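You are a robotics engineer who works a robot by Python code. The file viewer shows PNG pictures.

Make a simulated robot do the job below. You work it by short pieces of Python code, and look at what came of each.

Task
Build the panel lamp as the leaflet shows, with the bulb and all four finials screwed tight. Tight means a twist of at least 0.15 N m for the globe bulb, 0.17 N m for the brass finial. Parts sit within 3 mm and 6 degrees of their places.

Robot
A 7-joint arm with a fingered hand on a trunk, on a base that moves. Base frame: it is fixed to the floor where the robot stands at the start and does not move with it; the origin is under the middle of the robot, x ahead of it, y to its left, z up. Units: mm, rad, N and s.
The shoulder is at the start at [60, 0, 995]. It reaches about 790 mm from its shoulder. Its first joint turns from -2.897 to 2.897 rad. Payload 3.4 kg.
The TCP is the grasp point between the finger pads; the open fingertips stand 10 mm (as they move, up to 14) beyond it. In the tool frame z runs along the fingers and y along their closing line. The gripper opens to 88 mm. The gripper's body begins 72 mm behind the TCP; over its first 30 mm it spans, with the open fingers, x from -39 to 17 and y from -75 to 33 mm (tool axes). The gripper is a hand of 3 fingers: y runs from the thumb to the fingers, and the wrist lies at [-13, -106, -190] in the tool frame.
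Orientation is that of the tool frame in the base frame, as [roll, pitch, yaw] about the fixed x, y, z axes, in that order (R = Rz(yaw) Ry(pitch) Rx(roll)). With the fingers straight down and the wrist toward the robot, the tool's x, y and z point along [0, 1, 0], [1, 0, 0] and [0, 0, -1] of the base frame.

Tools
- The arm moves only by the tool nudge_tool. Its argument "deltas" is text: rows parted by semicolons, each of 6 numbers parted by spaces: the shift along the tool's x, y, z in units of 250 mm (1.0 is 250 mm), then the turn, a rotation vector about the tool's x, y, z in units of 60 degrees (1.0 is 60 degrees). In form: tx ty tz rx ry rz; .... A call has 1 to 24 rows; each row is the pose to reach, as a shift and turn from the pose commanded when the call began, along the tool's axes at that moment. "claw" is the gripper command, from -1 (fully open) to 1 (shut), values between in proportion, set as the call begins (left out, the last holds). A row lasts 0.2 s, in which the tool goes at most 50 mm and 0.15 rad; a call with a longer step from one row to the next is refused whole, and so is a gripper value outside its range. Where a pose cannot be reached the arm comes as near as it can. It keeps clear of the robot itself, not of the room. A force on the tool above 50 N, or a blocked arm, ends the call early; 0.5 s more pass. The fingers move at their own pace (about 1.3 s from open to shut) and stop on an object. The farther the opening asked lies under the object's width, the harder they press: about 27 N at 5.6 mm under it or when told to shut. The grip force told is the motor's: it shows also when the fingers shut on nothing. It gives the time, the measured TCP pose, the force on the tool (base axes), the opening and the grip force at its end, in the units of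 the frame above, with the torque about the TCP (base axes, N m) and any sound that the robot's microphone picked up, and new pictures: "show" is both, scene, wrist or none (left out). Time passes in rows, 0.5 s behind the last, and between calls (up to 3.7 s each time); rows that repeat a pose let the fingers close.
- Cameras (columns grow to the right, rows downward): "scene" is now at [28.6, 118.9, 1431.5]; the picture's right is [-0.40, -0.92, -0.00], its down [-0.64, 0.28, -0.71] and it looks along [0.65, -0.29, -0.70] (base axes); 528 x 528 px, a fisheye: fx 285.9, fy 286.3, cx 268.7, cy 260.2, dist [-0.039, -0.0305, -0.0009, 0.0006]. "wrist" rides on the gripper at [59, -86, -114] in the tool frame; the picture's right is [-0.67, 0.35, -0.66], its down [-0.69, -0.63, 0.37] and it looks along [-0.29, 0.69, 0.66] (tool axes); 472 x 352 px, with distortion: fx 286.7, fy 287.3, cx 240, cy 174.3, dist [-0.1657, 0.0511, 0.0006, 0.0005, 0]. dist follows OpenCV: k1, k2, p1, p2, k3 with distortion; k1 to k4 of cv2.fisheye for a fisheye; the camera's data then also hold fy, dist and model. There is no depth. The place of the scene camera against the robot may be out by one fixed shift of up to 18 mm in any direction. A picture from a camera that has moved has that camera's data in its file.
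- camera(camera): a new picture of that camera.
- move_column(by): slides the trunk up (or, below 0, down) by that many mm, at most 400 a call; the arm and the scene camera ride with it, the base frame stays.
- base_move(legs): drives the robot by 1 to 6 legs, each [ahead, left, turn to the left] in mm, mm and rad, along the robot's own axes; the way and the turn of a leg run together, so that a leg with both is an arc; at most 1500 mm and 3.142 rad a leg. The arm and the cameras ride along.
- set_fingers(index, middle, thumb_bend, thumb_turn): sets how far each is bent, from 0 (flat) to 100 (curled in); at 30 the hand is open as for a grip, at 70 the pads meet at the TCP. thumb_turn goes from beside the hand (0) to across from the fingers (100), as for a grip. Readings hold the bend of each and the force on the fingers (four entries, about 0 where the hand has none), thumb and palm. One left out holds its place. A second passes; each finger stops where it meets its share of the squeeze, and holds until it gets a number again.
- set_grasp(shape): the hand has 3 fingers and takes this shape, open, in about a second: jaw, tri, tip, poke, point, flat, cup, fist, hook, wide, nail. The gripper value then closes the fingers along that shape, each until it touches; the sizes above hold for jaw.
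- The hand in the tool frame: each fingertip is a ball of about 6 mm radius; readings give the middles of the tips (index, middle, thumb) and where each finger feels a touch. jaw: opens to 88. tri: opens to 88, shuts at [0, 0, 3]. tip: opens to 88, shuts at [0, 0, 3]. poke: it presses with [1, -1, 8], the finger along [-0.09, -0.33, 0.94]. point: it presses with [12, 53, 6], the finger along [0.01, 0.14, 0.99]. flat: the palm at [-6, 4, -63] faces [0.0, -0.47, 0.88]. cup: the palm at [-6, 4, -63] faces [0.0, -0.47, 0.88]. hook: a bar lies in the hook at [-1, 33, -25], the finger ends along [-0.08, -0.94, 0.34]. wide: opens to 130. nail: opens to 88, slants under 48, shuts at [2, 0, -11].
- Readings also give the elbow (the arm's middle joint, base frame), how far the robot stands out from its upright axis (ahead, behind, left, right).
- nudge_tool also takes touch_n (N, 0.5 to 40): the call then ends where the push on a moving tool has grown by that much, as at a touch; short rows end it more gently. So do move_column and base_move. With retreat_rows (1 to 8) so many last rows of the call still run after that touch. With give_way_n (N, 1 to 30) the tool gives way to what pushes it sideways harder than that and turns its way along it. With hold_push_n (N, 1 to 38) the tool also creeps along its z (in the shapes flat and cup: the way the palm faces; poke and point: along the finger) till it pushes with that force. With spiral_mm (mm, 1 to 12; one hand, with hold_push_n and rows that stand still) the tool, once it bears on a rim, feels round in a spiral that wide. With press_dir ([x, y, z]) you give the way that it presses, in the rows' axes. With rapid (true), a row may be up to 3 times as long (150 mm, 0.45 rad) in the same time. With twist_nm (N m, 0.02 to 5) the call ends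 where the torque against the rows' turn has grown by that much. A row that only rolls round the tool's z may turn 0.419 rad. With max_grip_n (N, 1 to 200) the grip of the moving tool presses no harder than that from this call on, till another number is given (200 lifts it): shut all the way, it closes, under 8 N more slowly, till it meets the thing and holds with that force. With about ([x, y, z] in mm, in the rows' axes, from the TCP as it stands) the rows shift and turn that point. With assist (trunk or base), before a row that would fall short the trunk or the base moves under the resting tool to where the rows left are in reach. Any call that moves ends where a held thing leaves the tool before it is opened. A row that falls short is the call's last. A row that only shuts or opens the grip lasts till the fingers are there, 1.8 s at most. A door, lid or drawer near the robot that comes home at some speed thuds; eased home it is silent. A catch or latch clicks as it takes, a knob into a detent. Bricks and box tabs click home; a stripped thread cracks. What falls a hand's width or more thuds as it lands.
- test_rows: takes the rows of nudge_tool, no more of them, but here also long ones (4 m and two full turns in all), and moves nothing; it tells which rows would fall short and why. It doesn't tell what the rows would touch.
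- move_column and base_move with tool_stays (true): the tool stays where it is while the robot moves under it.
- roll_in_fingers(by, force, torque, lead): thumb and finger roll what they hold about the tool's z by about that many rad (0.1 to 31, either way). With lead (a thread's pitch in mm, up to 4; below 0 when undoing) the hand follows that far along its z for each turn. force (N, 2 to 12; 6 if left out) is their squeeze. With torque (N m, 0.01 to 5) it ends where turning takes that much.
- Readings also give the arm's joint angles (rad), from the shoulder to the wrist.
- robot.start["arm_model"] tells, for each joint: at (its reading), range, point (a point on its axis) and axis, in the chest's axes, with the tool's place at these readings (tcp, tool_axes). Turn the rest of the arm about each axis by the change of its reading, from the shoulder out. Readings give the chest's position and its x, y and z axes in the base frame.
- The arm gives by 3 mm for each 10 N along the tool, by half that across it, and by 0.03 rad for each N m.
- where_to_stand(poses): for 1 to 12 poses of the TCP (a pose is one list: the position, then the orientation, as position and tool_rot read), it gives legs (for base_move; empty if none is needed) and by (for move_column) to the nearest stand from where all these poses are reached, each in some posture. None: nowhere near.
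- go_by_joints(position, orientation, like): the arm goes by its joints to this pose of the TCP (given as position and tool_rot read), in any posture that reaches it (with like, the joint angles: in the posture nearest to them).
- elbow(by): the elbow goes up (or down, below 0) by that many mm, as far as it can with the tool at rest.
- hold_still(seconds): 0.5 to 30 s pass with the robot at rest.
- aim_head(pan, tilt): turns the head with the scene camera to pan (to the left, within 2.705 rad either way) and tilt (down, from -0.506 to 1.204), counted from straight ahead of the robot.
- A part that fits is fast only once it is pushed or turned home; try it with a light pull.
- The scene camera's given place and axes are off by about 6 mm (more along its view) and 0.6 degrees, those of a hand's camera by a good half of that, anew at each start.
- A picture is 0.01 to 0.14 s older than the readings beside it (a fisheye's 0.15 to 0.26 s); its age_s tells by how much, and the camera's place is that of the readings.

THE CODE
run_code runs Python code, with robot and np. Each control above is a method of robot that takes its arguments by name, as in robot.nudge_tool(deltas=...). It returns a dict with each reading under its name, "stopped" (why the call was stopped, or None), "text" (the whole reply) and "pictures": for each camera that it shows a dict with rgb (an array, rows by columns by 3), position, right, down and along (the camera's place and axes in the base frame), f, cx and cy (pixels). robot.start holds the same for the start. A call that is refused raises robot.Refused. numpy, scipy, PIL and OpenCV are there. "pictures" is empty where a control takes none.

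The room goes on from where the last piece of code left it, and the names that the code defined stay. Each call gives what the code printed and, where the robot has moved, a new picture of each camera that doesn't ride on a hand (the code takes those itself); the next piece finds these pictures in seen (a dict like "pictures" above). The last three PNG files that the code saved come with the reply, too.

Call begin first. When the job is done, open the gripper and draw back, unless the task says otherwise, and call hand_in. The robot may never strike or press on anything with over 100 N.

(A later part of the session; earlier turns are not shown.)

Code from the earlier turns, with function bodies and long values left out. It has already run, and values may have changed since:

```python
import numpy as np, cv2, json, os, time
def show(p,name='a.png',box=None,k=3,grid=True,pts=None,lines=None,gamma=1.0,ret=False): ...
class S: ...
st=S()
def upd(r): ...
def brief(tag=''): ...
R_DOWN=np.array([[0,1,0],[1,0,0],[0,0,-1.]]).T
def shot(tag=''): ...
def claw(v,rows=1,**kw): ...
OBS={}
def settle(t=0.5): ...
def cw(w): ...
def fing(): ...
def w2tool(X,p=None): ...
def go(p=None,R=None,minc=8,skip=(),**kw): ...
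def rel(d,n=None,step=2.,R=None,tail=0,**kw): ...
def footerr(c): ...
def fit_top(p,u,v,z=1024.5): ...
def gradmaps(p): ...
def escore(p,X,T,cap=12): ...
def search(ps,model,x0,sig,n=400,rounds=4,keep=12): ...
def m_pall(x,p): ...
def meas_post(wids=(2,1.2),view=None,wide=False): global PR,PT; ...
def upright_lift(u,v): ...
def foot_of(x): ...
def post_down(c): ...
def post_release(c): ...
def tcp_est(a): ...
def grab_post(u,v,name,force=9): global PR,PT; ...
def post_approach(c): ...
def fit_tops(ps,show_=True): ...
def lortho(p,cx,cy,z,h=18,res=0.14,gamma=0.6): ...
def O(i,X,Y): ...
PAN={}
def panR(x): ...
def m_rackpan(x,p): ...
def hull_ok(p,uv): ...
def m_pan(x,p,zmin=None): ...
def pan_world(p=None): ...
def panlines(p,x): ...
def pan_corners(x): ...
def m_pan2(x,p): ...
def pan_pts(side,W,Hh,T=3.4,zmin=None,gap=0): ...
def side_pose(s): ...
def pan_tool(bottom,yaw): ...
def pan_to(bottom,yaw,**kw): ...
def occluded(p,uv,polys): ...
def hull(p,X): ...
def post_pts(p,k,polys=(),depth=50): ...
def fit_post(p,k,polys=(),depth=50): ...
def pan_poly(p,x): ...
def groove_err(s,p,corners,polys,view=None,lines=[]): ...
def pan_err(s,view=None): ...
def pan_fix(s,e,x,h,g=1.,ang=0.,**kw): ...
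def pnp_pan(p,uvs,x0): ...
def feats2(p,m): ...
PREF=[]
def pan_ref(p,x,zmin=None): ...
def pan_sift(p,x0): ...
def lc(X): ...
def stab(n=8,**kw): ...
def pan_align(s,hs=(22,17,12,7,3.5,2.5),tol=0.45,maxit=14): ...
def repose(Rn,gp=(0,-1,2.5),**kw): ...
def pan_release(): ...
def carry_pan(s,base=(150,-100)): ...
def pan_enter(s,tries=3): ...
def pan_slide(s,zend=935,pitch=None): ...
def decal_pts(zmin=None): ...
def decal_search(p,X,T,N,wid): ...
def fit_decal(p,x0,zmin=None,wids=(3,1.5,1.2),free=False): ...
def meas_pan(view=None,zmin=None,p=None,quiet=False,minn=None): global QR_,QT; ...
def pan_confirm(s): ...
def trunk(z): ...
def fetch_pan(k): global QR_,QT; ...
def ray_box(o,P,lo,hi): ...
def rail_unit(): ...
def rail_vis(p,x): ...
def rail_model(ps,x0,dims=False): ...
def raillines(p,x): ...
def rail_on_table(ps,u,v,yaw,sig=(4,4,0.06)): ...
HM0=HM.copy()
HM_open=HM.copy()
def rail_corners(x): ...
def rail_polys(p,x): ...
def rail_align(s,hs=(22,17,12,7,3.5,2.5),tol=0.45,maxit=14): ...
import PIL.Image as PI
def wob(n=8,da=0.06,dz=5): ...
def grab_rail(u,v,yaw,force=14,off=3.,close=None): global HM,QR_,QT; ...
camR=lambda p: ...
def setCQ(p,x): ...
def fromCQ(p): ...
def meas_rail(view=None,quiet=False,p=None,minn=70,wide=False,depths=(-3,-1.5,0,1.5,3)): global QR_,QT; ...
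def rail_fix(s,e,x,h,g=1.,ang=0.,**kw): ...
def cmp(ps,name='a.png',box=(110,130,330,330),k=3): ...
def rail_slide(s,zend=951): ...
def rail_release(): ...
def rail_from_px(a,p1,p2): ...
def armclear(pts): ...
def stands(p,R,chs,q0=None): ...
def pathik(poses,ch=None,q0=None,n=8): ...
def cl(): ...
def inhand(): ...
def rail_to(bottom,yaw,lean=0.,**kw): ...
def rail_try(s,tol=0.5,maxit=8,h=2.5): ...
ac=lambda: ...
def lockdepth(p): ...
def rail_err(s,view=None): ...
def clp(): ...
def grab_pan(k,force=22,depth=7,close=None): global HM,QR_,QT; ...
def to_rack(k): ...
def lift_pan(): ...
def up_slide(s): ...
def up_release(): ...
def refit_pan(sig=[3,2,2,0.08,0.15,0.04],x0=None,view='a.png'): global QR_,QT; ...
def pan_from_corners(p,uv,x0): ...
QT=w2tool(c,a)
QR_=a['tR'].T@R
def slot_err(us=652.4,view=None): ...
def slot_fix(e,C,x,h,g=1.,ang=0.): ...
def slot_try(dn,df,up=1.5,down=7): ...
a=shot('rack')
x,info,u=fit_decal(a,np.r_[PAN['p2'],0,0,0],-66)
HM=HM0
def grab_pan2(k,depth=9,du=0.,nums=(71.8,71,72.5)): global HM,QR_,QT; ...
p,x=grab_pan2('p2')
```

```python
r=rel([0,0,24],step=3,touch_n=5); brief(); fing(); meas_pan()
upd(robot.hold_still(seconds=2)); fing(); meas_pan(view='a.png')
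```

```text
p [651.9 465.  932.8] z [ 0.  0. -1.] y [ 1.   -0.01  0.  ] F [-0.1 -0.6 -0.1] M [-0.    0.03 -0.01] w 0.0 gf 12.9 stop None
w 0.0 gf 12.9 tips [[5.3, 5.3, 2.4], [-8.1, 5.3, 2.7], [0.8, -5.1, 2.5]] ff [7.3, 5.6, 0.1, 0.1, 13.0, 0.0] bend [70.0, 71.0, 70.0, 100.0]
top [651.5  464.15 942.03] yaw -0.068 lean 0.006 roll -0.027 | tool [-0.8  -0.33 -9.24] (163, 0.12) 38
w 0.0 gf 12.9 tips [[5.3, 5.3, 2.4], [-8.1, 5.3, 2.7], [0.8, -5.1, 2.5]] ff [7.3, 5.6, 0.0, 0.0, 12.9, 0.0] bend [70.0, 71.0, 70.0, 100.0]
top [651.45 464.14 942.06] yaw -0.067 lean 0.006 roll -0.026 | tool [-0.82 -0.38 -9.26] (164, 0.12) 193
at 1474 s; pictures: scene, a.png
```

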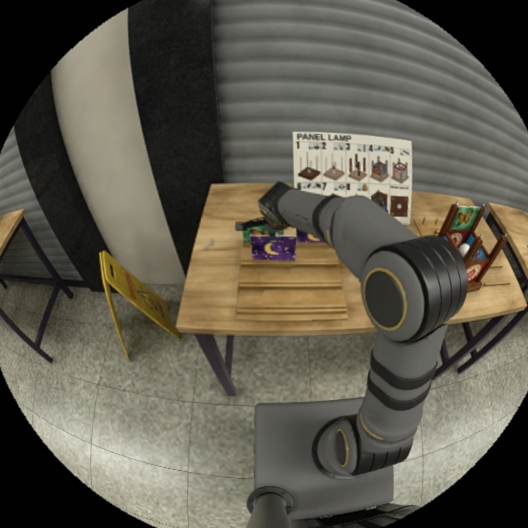

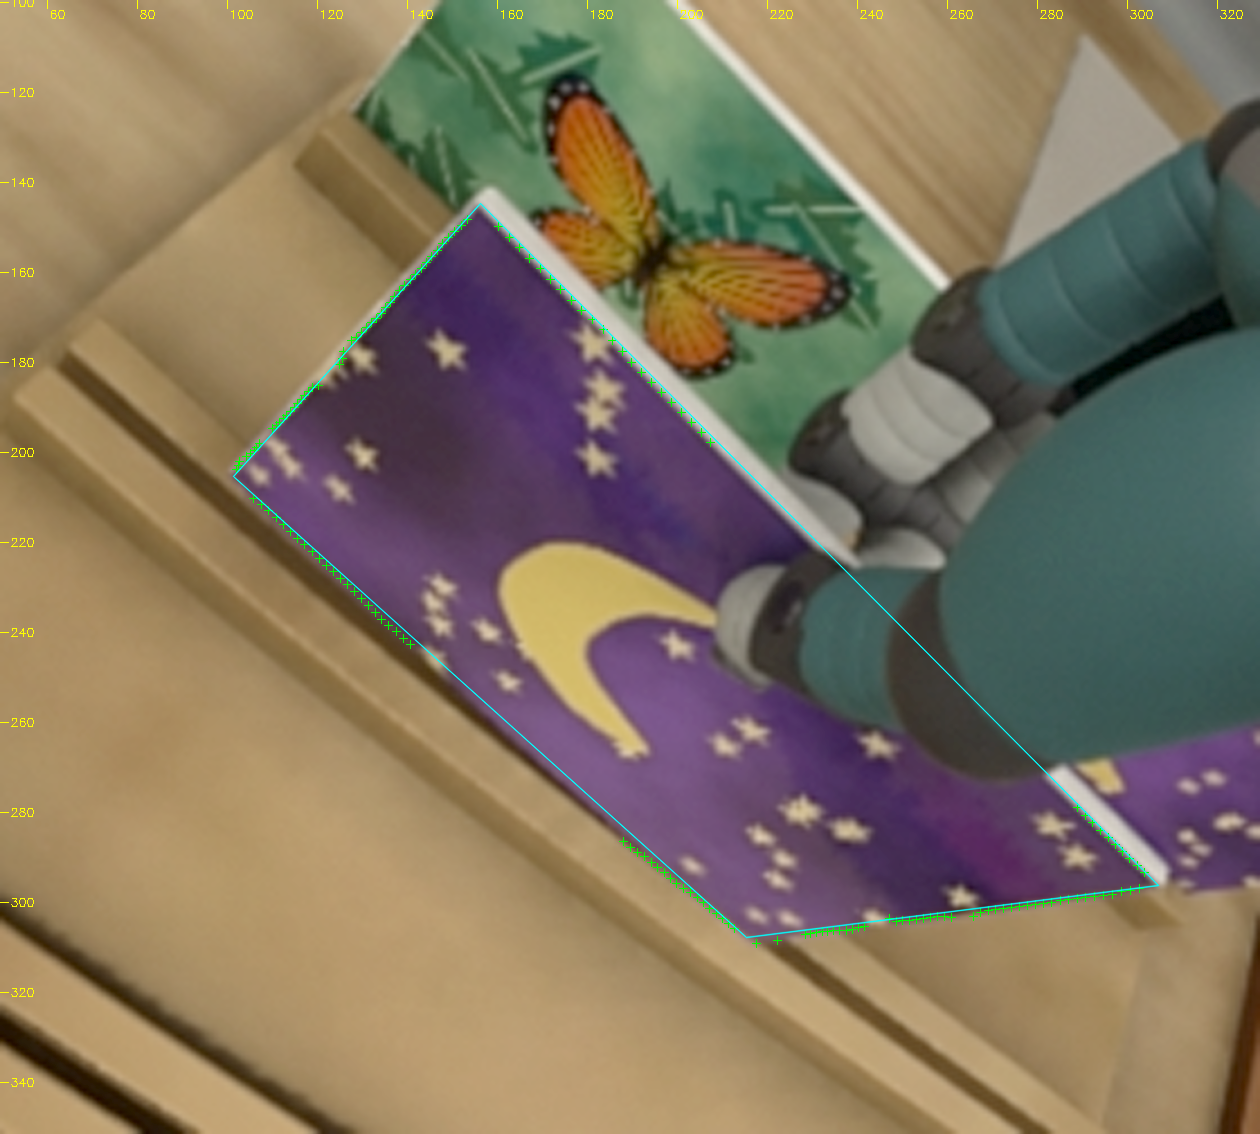

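```python
del OBS['p2']
rel([0,0,110],step=12); meas_pan()
upd(robot.move_column(by=100)); s='R2'; carry_pan(s,(180,-260)); fing()
ok=pan_enter(s); print('entered',ok)
if ok: print('confirm',pan_confirm(s))
```

```text
top [ 652.34  464.25 1051.07] yaw -0.088 lean 0.010 roll -0.039 | tool [-0.55  0.35 -9.67] (198, 0.07) 252
top [ 598.6   444.14 1180.52] yaw 0.001 lean 0.008 roll -0.002 | tool [-1.02  0.16 -9.77] (201, 0.09) 108
base [ 175.36 -261.08    0.01] None
top [ 630.46 -180.34 1181.48] yaw 1.669 lean 0.005 roll -0.002 | tool [ 0.05 -0.94 -9.6 ] (195, 0.13) 193
[ 0.35  0.38  0.39  1.3   0.51  1.65 -1.74]
w 0.0 gf 12.3 tips [[5.3, 5.3, 2.4], [-8.1, 4.8, 2.1], [0.8, -5.1, 2.5]] ff [7.4, 5.2, 0.1, 0.0, 12.7, 0.0] bend [70.0, 71.0, 70.0, 100.0]
top [ 631.26 -183.21 1162.93] yaw 1.679 lean 0.007 roll -0.003 | tool [-0.61 -0.57 -9.58] (194, 0.13) 351
  normal -0.81 -2.39 along 1.08 height 29.1 29.4 [(120, 0.19), array([ 1.7, -0.7]), (129, 0.27), array([1.2, 0.2])]
top [ 631.26 -180.98 1156.73] yaw 1.694 lean -0.003 roll 0.006 | tool [ 0.63 -0.54 -9.63] (196, 0.11) 368
  normal -0.09 0.24 along 0.99 height 23.4 22.7 [(123, 0.14), array([0.6, 0.6]), (129, 0.22), array([0.7, 1.3])]
top [ 632.51 -182.02 1149.1 ] yaw 1.694 lean -0.002 roll 0.007 | tool [-0.39 -0.21 -9.44] (190, 0.1) 404
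  normal 0.21 0.45 along -0.05 height 15.8 15.0 [(121, 0.21), array([ 0.9, -0.9]), (115, 0.24), array([ 0.8, -0.3])]
top [ 632.99 -181.54 1145.28] yaw 1.694 lean -0.004 roll 0.007 | tool [-0.52 -0.23 -9.43] (185, 0.11) 416
  normal 0.20 0.71 along -0.04 height 12.0 11.2 [(119, 0.22), array([ 1.4, -0.3]), (118, 0.27), array([1.2, 0.1])]
top [ 632.83 -182.19 1139.72] yaw 1.685 lean -0.003 roll 0.006 | tool [-0.02 -0.66 -8.96] (184, 0.11) 437
  normal -0.26 -1.03 along -0.37 height 6.4 5.7 [(114, 0.19), array([ 0.7, -0. ]), (108, 0.24), array([0.8, 0.6])]
top [ 633.92 -181.35 1137.68] yaw 1.693 lean -0.009 roll 0.006 | tool [-0.01  0.1  -9.8 ] (186, 0.12) 394
  normal -0.00 0.21 along -0.17 height 4.3 3.6 [(113, 0.23), array([1.9, 0.7]), (101, 0.22), array([2.3, 1.5])]
 p [ 632.6 -180.3 1118.6] z [-0.05  0.02 -1.  ] y [-0.22  0.97  0.03] F [-0.8 -0.6 -0.5] M [ 0.01  0.01 -0.04] w 0.0 gf 12.8 stop None
top [ 633.41 -181.54 1128.61] yaw 1.691 lean -0.007 roll 0.005 | tool [ -0.05  -1.08 -10.07] (183, 0.13) 335
  normal 0.08 -0.36 along -0.42 height -4.8 -5.4 [(97, 0.18), array([1.3, 0.2]), (94, 0.23), array([1.5, 1.5])]
entered True
top [ 633.03 -181.36 1122.35] yaw 1.690 lean -0.007 roll 0.003 | tool [-0.01 -1.21 -9.41] (183, 0.16) 325
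  normal 0.49 0.19 along -0.29 height -11.2 -11.5 [(95, 0.19), array([1.6, 0.2]), (90, 0.23), array([1.1, 1.4])]
confirm True
at 1496 s; pictures: scene, a.png, b.png
```

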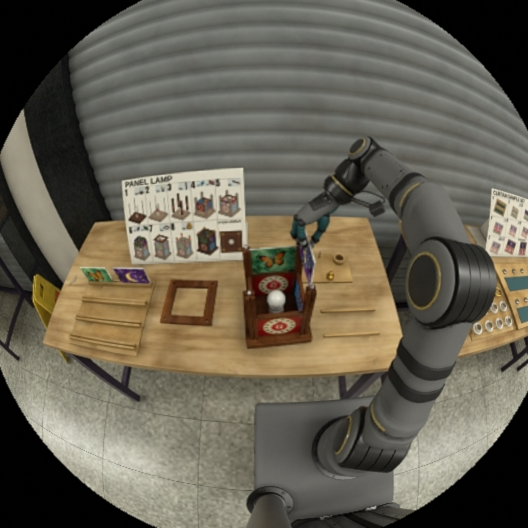

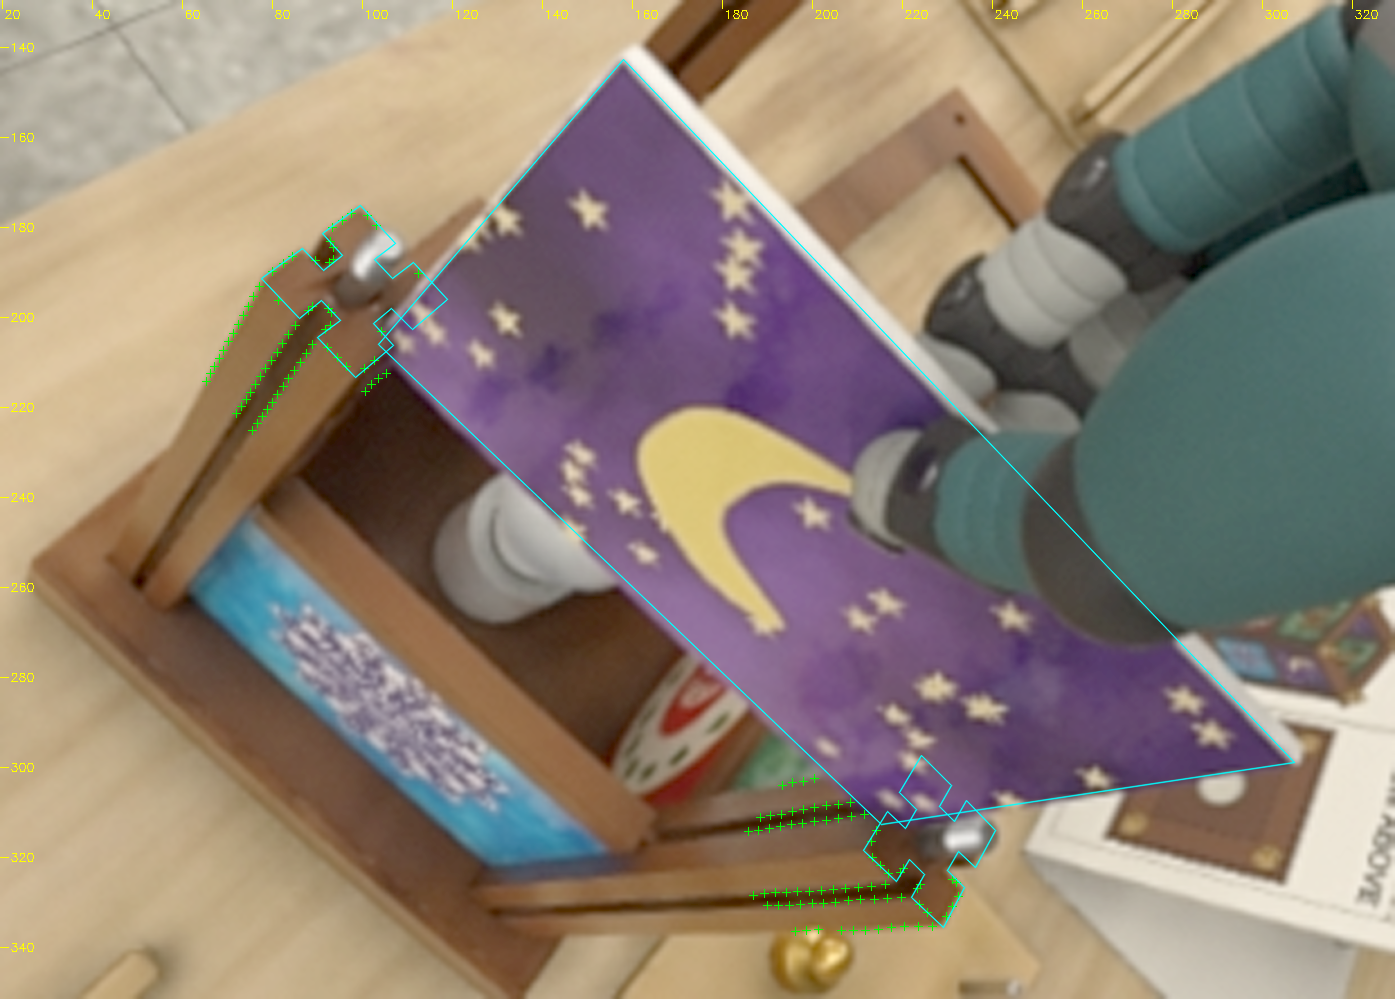

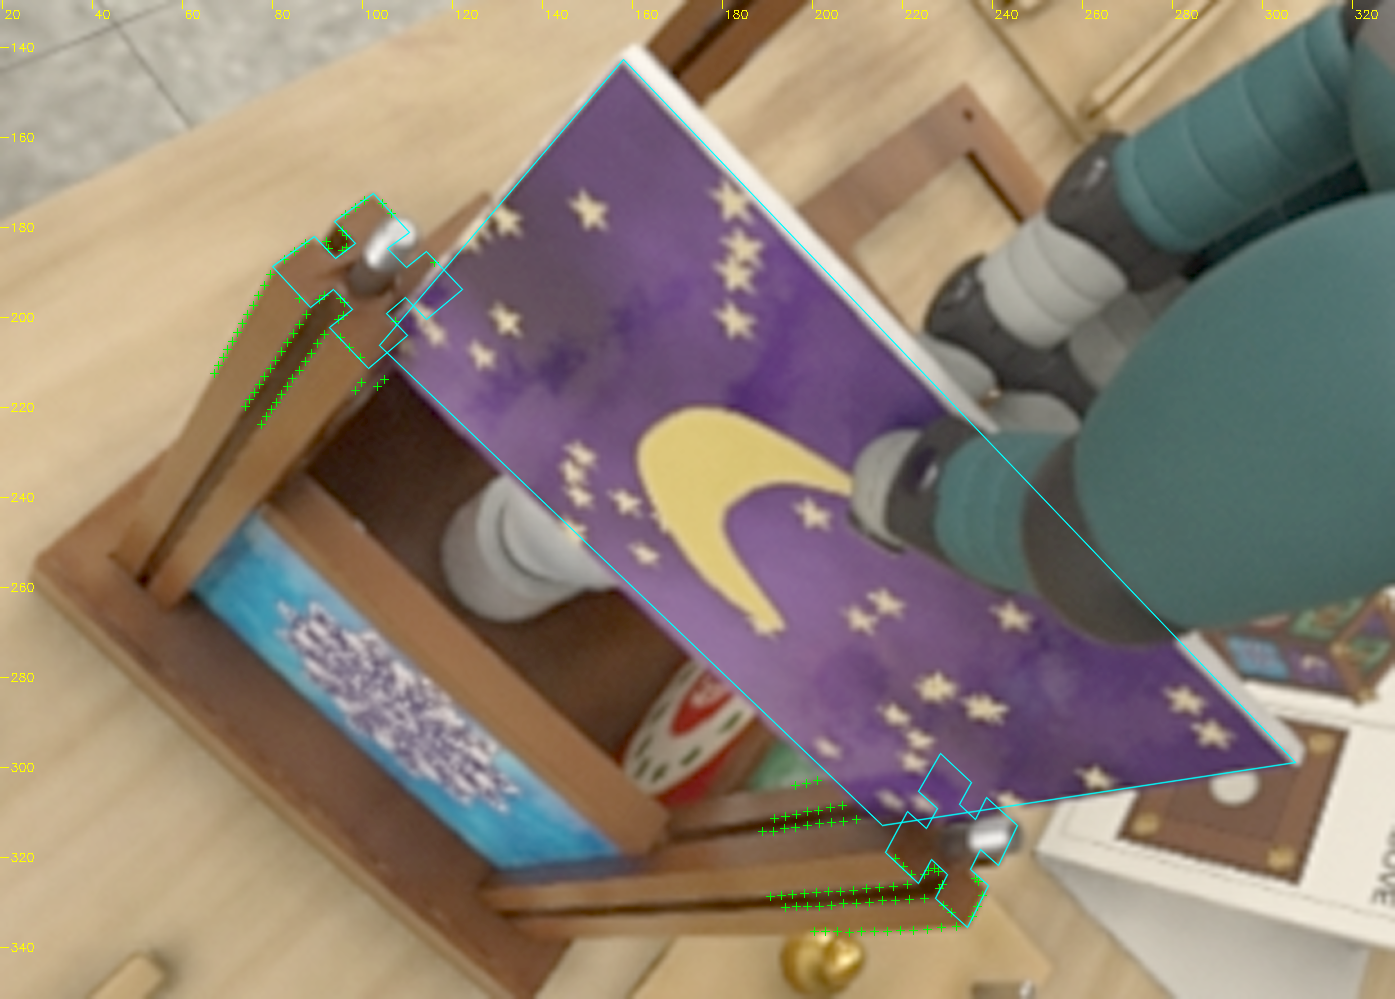

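```python
ok=up_slide(s); print(ok); os_=PI.open('a.png').copy(); os_.save('b.png')
if ok:
    up_release(); to_rack('p3'); p,x=grab_pan2('p3')
```

```text
p [ 631.2 -181.3 1086.9] z [-0.06  0.02 -1.  ] y [-0.22  0.97  0.03] F [0.2 0.2 0.7] M [-0.01 -0.03 -0.04] w 0.0 gf 12.6 stop None
relaxed [ 0.35 -0.1  -0.25] [ 631.29 -181.35 1086.9 ]
 p [ 631.9 -182.  1043.8] z [-0.06  0.02 -1.  ] y [-0.22  0.97  0.03] F [-2.7  0.5 -0.8] M [ 0.04 -0.01 -0.03] w 0.0 gf 7.1 stop None
relaxed [-0.34  0.26 -0.78] [ 632.05 -181.36 1043.9 ]
 p [ 631.2 -181.3 1032.8] z [-0.06  0.02 -1.  ] y [-0.22  0.97  0.03] F [-0.1  0.4  1.2] M [ 0.   -0.01 -0.03] w 0.0 gf 10.2 stop stopped in row 15: the force on the tool changed by as much as was asked; the commanded pose now lies on the row's line, as far along as the tool got
w 0.0 gf 10.2 tips [[4.8, 5.1, 3.1], [-9.8, 5.7, 2.5], [0.0, -4.4, -0.2]] ff [8.4, 1.1, 0.0, 0.0, 9.7, 0.0] bend [70.0, 71.0, 67.0, 100.0]
expected 1032.59071362115
True
w 16.5 gf 0.0 tips [[4.9, 14.8, 2.4], [-8.8, 15.2, 3.3], [-3.4, -14.7, 2.0]] ff [0.0, 0.0, 0.1, 0.1, 0.1, 0.0] bend [62.0, 62.0, 60.0, 100.0]
base [193.   305.28   0.01] None
rack fit [727.69 341.68 918.    -0.    -0.    -0.01] (107, 0.08)
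 p [728.7 342.1 909.8] z [-0. -0. -1.] y [ 1.  0. -0.] F [ 0.7 -0.2  0.8] M [-0.01 -0.   -0.01] w 23.5 gf 0.1 stop None
w 7.9 gf 0.0 tips [[5.1, 11.5, 4.1], [-9.4, 9.7, 2.3], [0.3, -12.2, 2.5]] ff [0.0, 0.0, 0.0, 0.0, 0.1, 0.0] bend [66.0, 66.0, 66.0, 100.0]
w 0.1 gf 11.7 tips [[4.3, 4.7, 2.3], [-8.6, 4.7, 2.0], [0.7, -6.5, 1.9]] ff [5.6, 6.0, 0.0, 0.0, 11.8, 0.0] bend [71.0, 71.0, 69.0, 100.0]
w 0.1 gf 12.2 tips [[4.3, 4.7, 2.3], [-8.4, 4.6, 2.0], [0.7, -6.5, 1.9]] ff [6.1, 6.4, 0.0, 0.1, 12.7, 0.1] bend [71.0, 71.0, 69.0, 100.0]
 p [728.7 342.1 909.6] z [-0. -0. -1.] y [ 1.  0. -0.] F [ 0.3  0.4 -0.6] M [0.01 0.   0.02] w 0.1 gf 12.2 stop None
['touch: [[3.9, 0.8, 1.0], [-8.5, 1.8, 1.3], [1.0, -2.5, 1.6]]']
top [728.47 340.47 918.46] yaw -0.008 lean 0.005 roll 0.002 | tool [-1.6  -0.27 -8.86] (95, 0.07) 0
at 1534 s; pictures: scene, b.png, a.png
```

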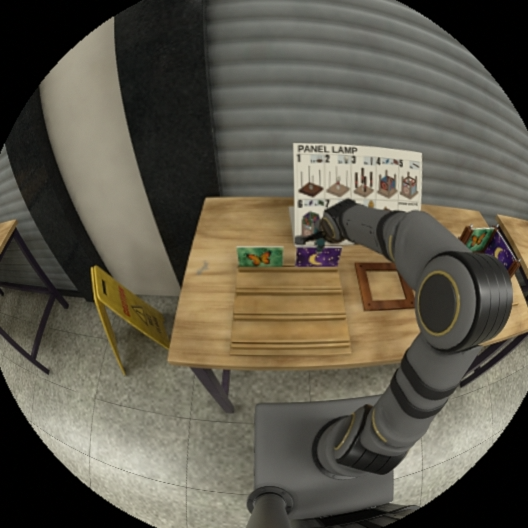

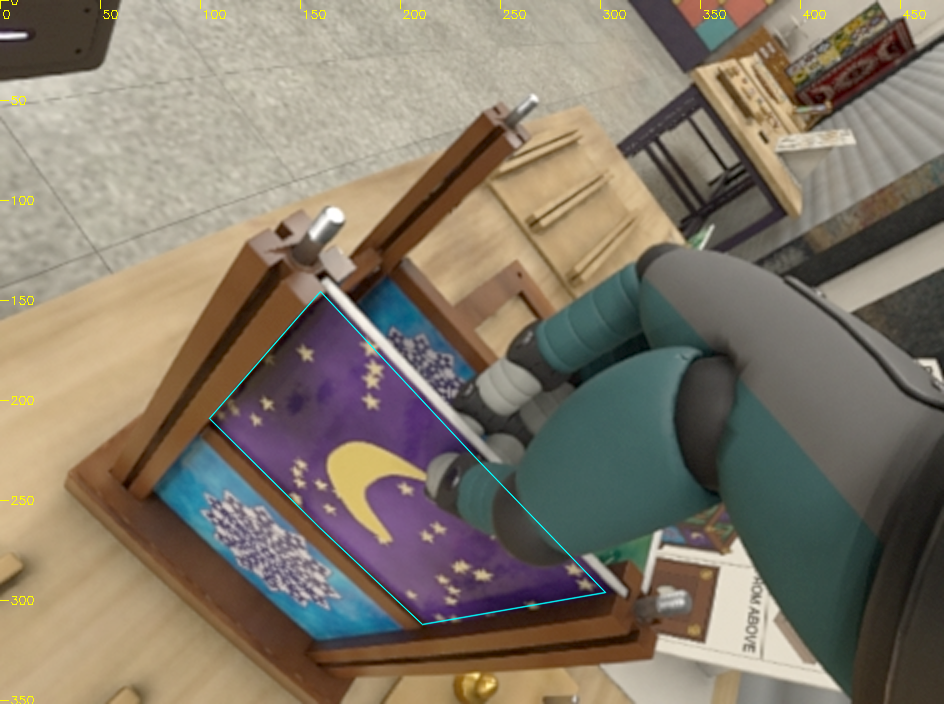

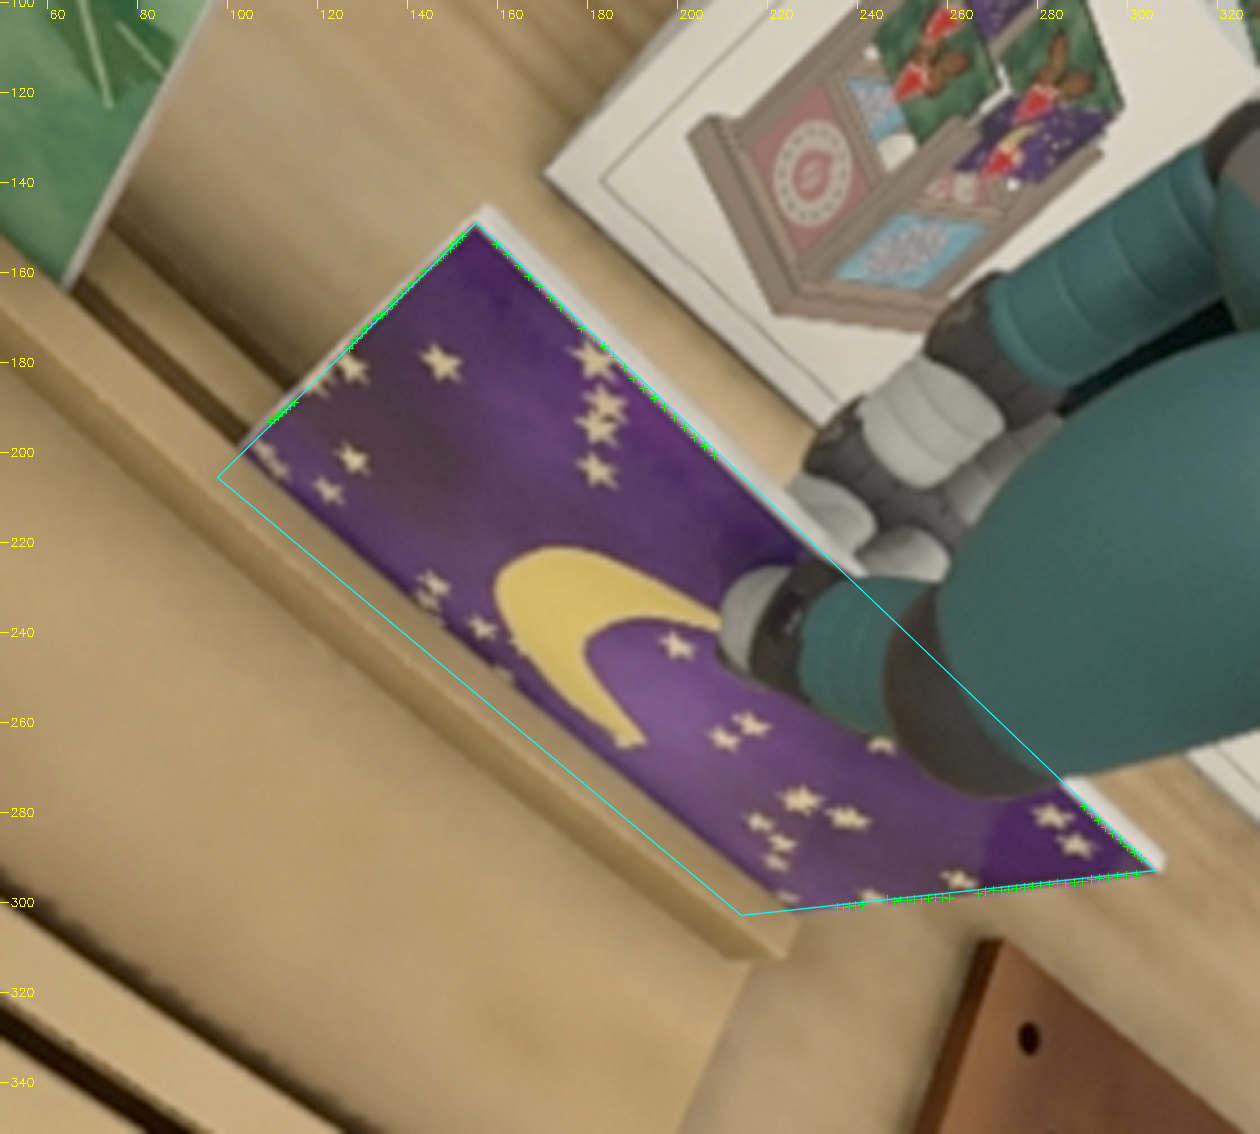

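```python
def lift2(k):
    r=rel([0,0,24],step=3,touch_n=5); brief(); fing(); p,x=meas_pan()
    assert abs(x[4])<0.12 and not r.get('stopped')
    del OBS[k]; rel([0,0,110],step=12); p,x=meas_pan(); fing(); assert abs(x[4])<0.12
lift2('p3')
upd(robot.move_column(by=100)); s='L2'; carry_pan(s,(180,30)); fing()
ok=pan_enter(s); print('entered',ok)
if ok: print('confirm',pan_confirm(s))
```

```text
p [727.  343.2 934.6] z [ 0. -0. -1.] y [1. 0. 0.] F [-0.1 -0.4 -0.5] M [ 0.02 -0.01  0.04] w 0.1 gf 9.7 stop None
w 0.1 gf 9.7 tips [[6.0, 4.5, 2.3], [-9.0, 5.8, 3.1], [0.3, -6.1, 1.6]] ff [5.9, 3.7, 0.0, 0.1, 9.4, 0.0] bend [71.0, 70.0, 70.0, 100.0]
top [726.68 340.78 942.65] yaw 0.082 lean 0.011 roll 0.024 | tool [-2.39 -0.28 -8.05] (156, 0.15) 39
top [ 727.37  339.2  1051.85] yaw 0.091 lean 0.021 roll 0.036 | tool [-2.41  0.11 -7.77] (190, 0.1) 101
w 0.1 gf 9.3 tips [[6.0, 4.5, 2.3], [-9.0, 5.8, 3.1], [-0.6, -6.2, 1.2]] ff [5.7, 4.0, 0.0, 0.1, 9.8, 0.0] bend [71.0, 70.0, 70.0, 100.0]
top [ 599.69  321.11 1180.27] yaw 0.005 lean -0.002 roll -0.003 | tool [-2.7   0.31 -7.58] (192, 0.1) 64
base [180.61  30.03   0.01] None
top [ 617.62  -52.93 1181.43] yaw -1.459 lean 0.004 roll -0.006 | tool [-2.14 -0.43 -8.29] (168, 0.11) 130
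[ 1.89 -0.62  1.48  1.62 -0.02  1.33  1.2 ]
w 0.1 gf 9.4 tips [[6.0, 4.5, 2.3], [-9.0, 5.8, 3.1], [-0.6, -6.2, 1.2]] ff [5.5, 4.2, 0.1, 0.1, 9.7, 0.0] bend [71.0, 70.0, 70.0, 100.0]
top [ 616.87  -53.66 1165.35] yaw -1.457 lean 0.005 roll -0.006 | tool [-2.81  0.46 -7.86] (175, 0.13) 211
  normal -0.34 -0.24 along -0.57 height 31.3 32.0 [(113, 0.17), array([ 0.1, -0.2]), (153, 0.2), array([ 0.1, -0.9])]
top [ 616.02  -53.2  1154.21] yaw -1.464 lean -0.003 roll 0.000 | tool [-2.34  0.19 -7.16] (172, 0.12) 255
  normal 0.86 0.25 along -0.45 height 20.5 20.5 [(118, 0.17), array([-0.7,  0.3]), (123, 0.14), array([ 0. , -0.5])]
top [ 617.22  -53.66 1150.65] yaw -1.462 lean -0.003 roll 0.002 | tool [-2.02  0.18 -8.01] (176, 0.15) 303
  normal 1.05 0.64 along 0.10 height 17.1 16.8 [(116, 0.2), array([0., 0.]), (122, 0.13), array([ 0.9, -0.8])]
top [ 616.22  -51.83 1145.11] yaw -1.455 lean -0.004 roll 0.002 | tool [-2.79  0.18 -7.75] (172, 0.14) 316
  normal -1.48 -0.83 along 0.23 height 11.5 11.3 [(104, 0.15), array([-0.6, -0.2]), (116, 0.14), array([-0.3, -0.9])]
top [ 617.12  -53.25 1139.09] yaw -1.454 lean -0.004 roll 0.004 | tool [-2.75 -1.07 -7.88] (171, 0.17) 303
  normal -0.27 0.64 along 0.49 height 5.6 5.2 [(102, 0.19), array([-0.1, -0.3]), (107, 0.13), array([ 0.5, -0.9])]
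top [ 616.42  -52.95 1137.93] yaw -1.461 lean -0.006 roll 0.005 | tool [-1.87  0.92 -7.17] (173, 0.17) 330
  normal 0.08 -0.07 along -0.28 height 4.5 4.0 [(102, 0.24), array([ 0.3, -0.1]), (103, 0.11), array([ 0.4, -1. ])]
 p [ 618.7  -52.4 1121.2] z [-0.02 -0.04 -1.  ] y [ 0.01 -1.    0.04] F [-0.4 -0.3 -0.4] M [-0.01  0.02 -0.03] w 0.1 gf 9.5 stop None
top [ 616.18  -52.39 1128.48] yaw -1.461 lean -0.004 roll 0.005 | tool [-2.68  0.27 -7.23] (169, 0.17) 318
  normal -0.36 -0.30 along 0.16 height -4.9 -5.5 [(101, 0.18), array([-0.4,  0.1]), (87, 0.09), array([-0.1, -0.6])]
entered True
top [ 615.99  -53.04 1121.74] yaw -1.460 lean -0.005 roll 0.006 | tool [-1.88  0.76 -7.88] (168, 0.15) 300
  normal 0.19 0.47 along -0.24 height -11.6 -12.3 [(99, 0.17), array([-0.5,  0. ]), (86, 0.09), array([ 0.5, -0.6])]
confirm True
at 1558 s; pictures: scene, a.png, b.png
```

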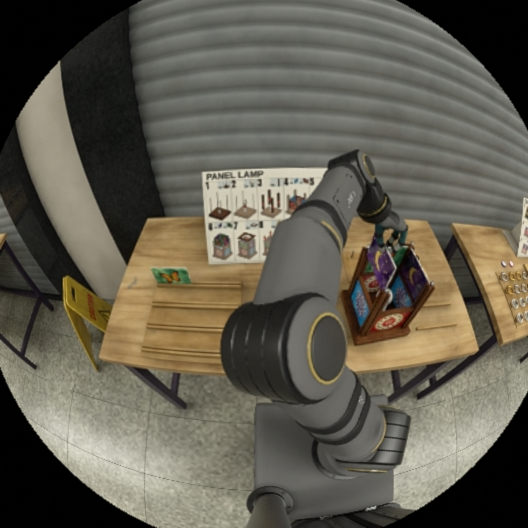

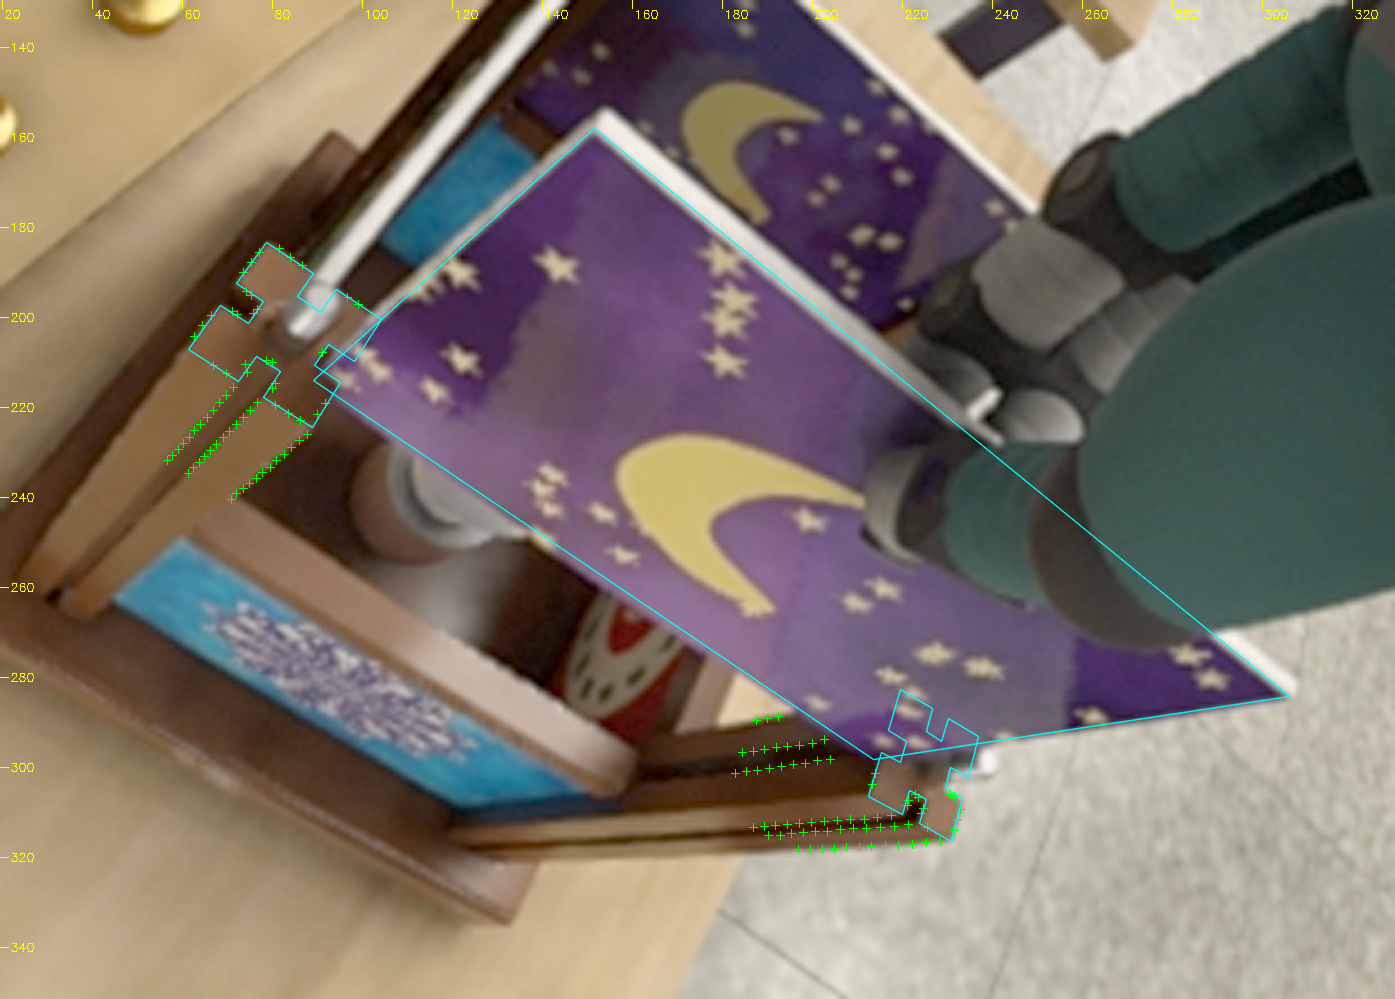

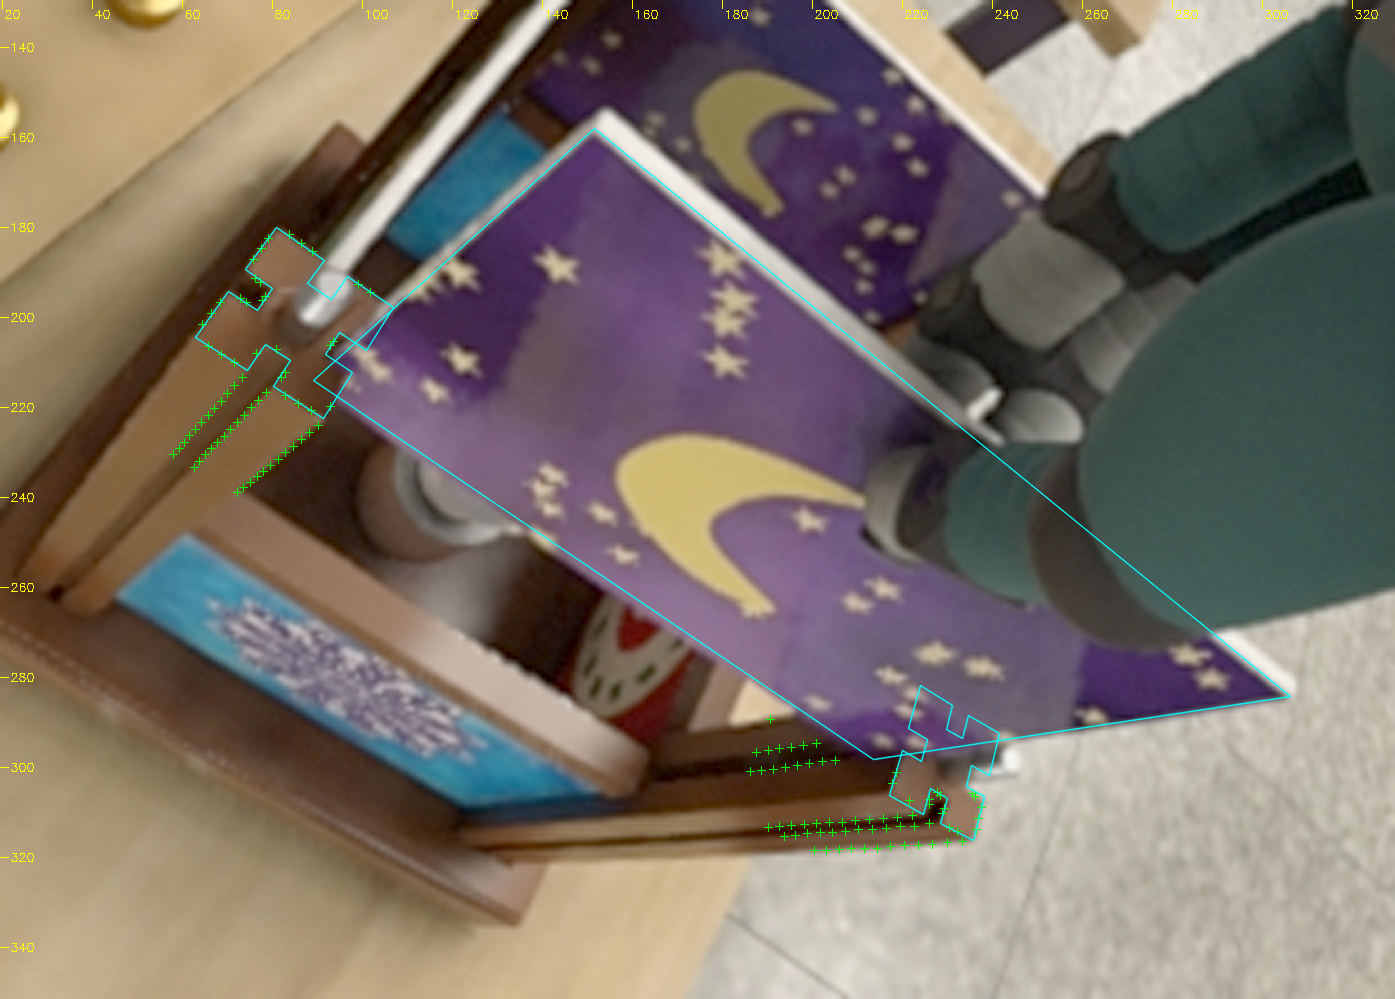

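```python
ok=up_slide(s); print(ok); PI.open('a.png').copy().save('b.png')
if ok:
    up_release(); print(st.q); go([580,st.p[1],1130],R_DOWN,quiet=True,step=25,astep=0.1); print(st.q); print(st.r['elbow'])
```

```text
p [ 618.5  -53.6 1089. ] z [-0.02 -0.04 -1.  ] y [ 0.01 -1.    0.04] F [ 0.1  0.2 -1.5] M [-0.02  0.    0.01] w 0.1 gf 10.0 stop None
relaxed [ 0.29 -0.26 -0.59] [ 618.46  -53.59 1089.  ]
 p [ 618.2  -53.3 1045.7] z [-0.02 -0.04 -1.  ] y [ 0.01 -1.    0.04] F [-0.1  0.6 -0.6] M [-0.02  0.02 -0.04] w 0.1 gf 10.0 stop None
relaxed [ 0.42 -0.38 -0.16] [ 617.89  -51.44 1045.3 ]
 p [ 618.8  -53.7 1034.6] z [-0.02 -0.04 -1.  ] y [ 0.01 -1.    0.04] F [0.3 0.7 0.1] M [ 0.02 -0.    0.06] w 0.1 gf 11.2 stop stopped in row 15: the force on the tool changed by as much as was asked; the commanded pose now lies on the row's line, as far along as the tool got
w 0.1 gf 11.2 tips [[4.2, 5.1, 2.0], [-7.5, 5.6, 2.4], [0.3, -5.4, 1.9]] ff [3.9, 7.2, 0.1, 0.0, 11.0, 0.0] bend [71.0, 71.0, 69.0, 100.0]
expected 1034.1193335590167
True
w 16.0 gf 0.0 tips [[4.8, 15.2, 2.9], [-8.7, 15.2, 2.9], [0.1, -15.4, 1.5]] ff [0.0, 0.0, 0.1, 0.0, 0.0, 0.1] bend [62.0, 63.0, 61.0, 100.0]
[ 1.88 -0.65  1.5   1.71 -0.01  1.26  1.25]
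[ 0.59 -0.35  0.15  2.15  0.44  0.78 -0.65]
[205.3, -13.7, 1355.2]
at 1580 s; pictures: scene, a.png, b.png
```

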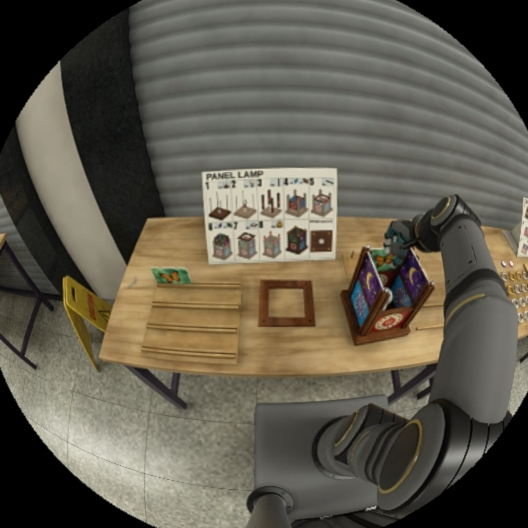

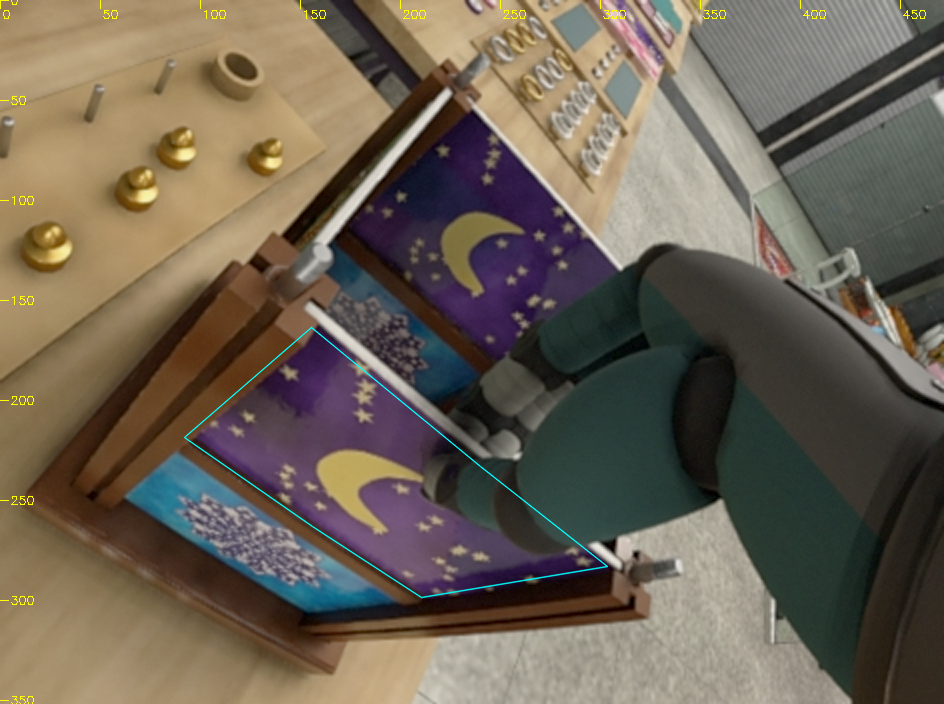

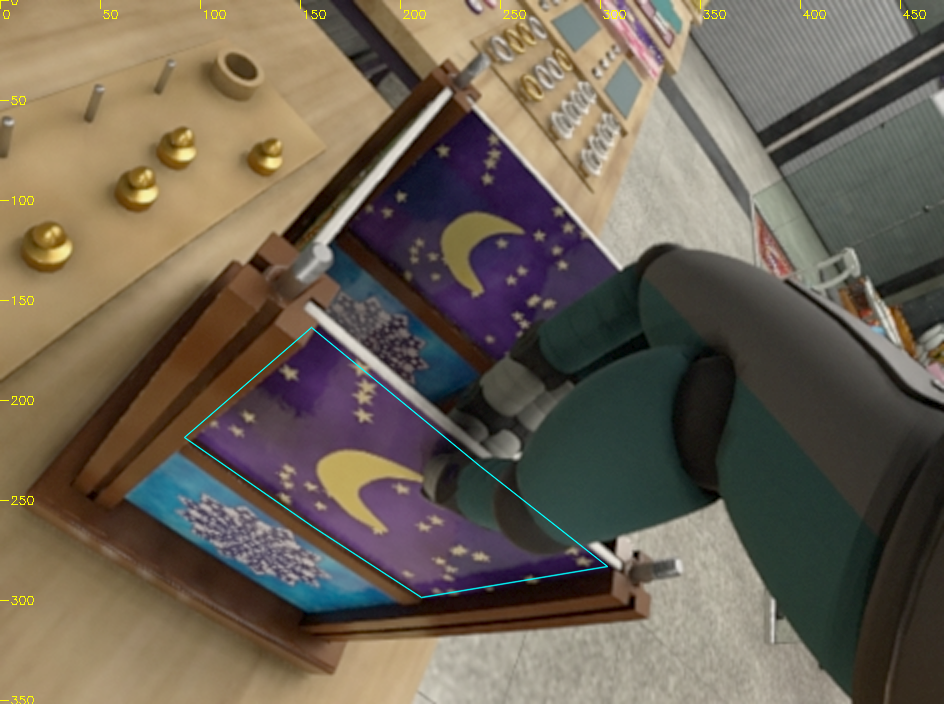

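```python
go([580,40,1130],R_DOWN,quiet=True)
to_rack('g3'); p,x=grab_pan2('g3')
```

```text
base [191.2  460.16   0.02] None
rack fit [727.79 493.1  918.14  -0.    -0.01  -0.  ] (123, 0.07)
 p [727.9 492.9 910.5] z [-0.   -0.01 -1.  ] y [ 1.  0. -0.] F [-0.2  0.5  0.1] M [0.01 0.01 0.  ] w 23.4 gf 0.1 stop None
w 6.5 gf 0.1 tips [[4.7, 9.7, 3.9], [-8.7, 11.4, 2.8], [0.2, -11.7, 2.9]] ff [0.0, 0.0, 0.0, 0.1, 0.0, 0.0] bend [66.0, 66.0, 66.0, 100.0]
w 0.0 gf 12.1 tips [[5.6, 4.3, 2.3], [-9.6, 4.6, 0.7], [1.2, -5.7, 1.1]] ff [7.0, 5.2, 0.0, 0.0, 12.2, 0.1] bend [71.0, 71.0, 69.0, 100.0]
w 0.0 gf 13.3 tips [[5.6, 4.3, 2.3], [-9.6, 4.6, 0.7], [1.2, -5.7, 1.1]] ff [7.1, 6.0, 0.0, 0.0, 13.2, 0.0] bend [71.0, 71.0, 69.0, 100.0]
 p [727.9 493.1 910.3] z [-0.   -0.01 -1.  ] y [ 1.  0. -0.] F [-0.5 -0.2 -0.2] M [-0.01 -0.    0.08] w 0.0 gf 13.3 stop None
['touch: [[6.0, 0.7, 2.2], [-8.8, 1.2, 0.7], [0.4, -1.6, 0.6]]']
top [727.31 492.27 920.41] yaw -0.010 lean -0.011 roll -0.026 | tool [ -0.88  -0.57 -10.1 ] (112, 0.07) 0
at 1594 s; pictures: scene, a.png
```

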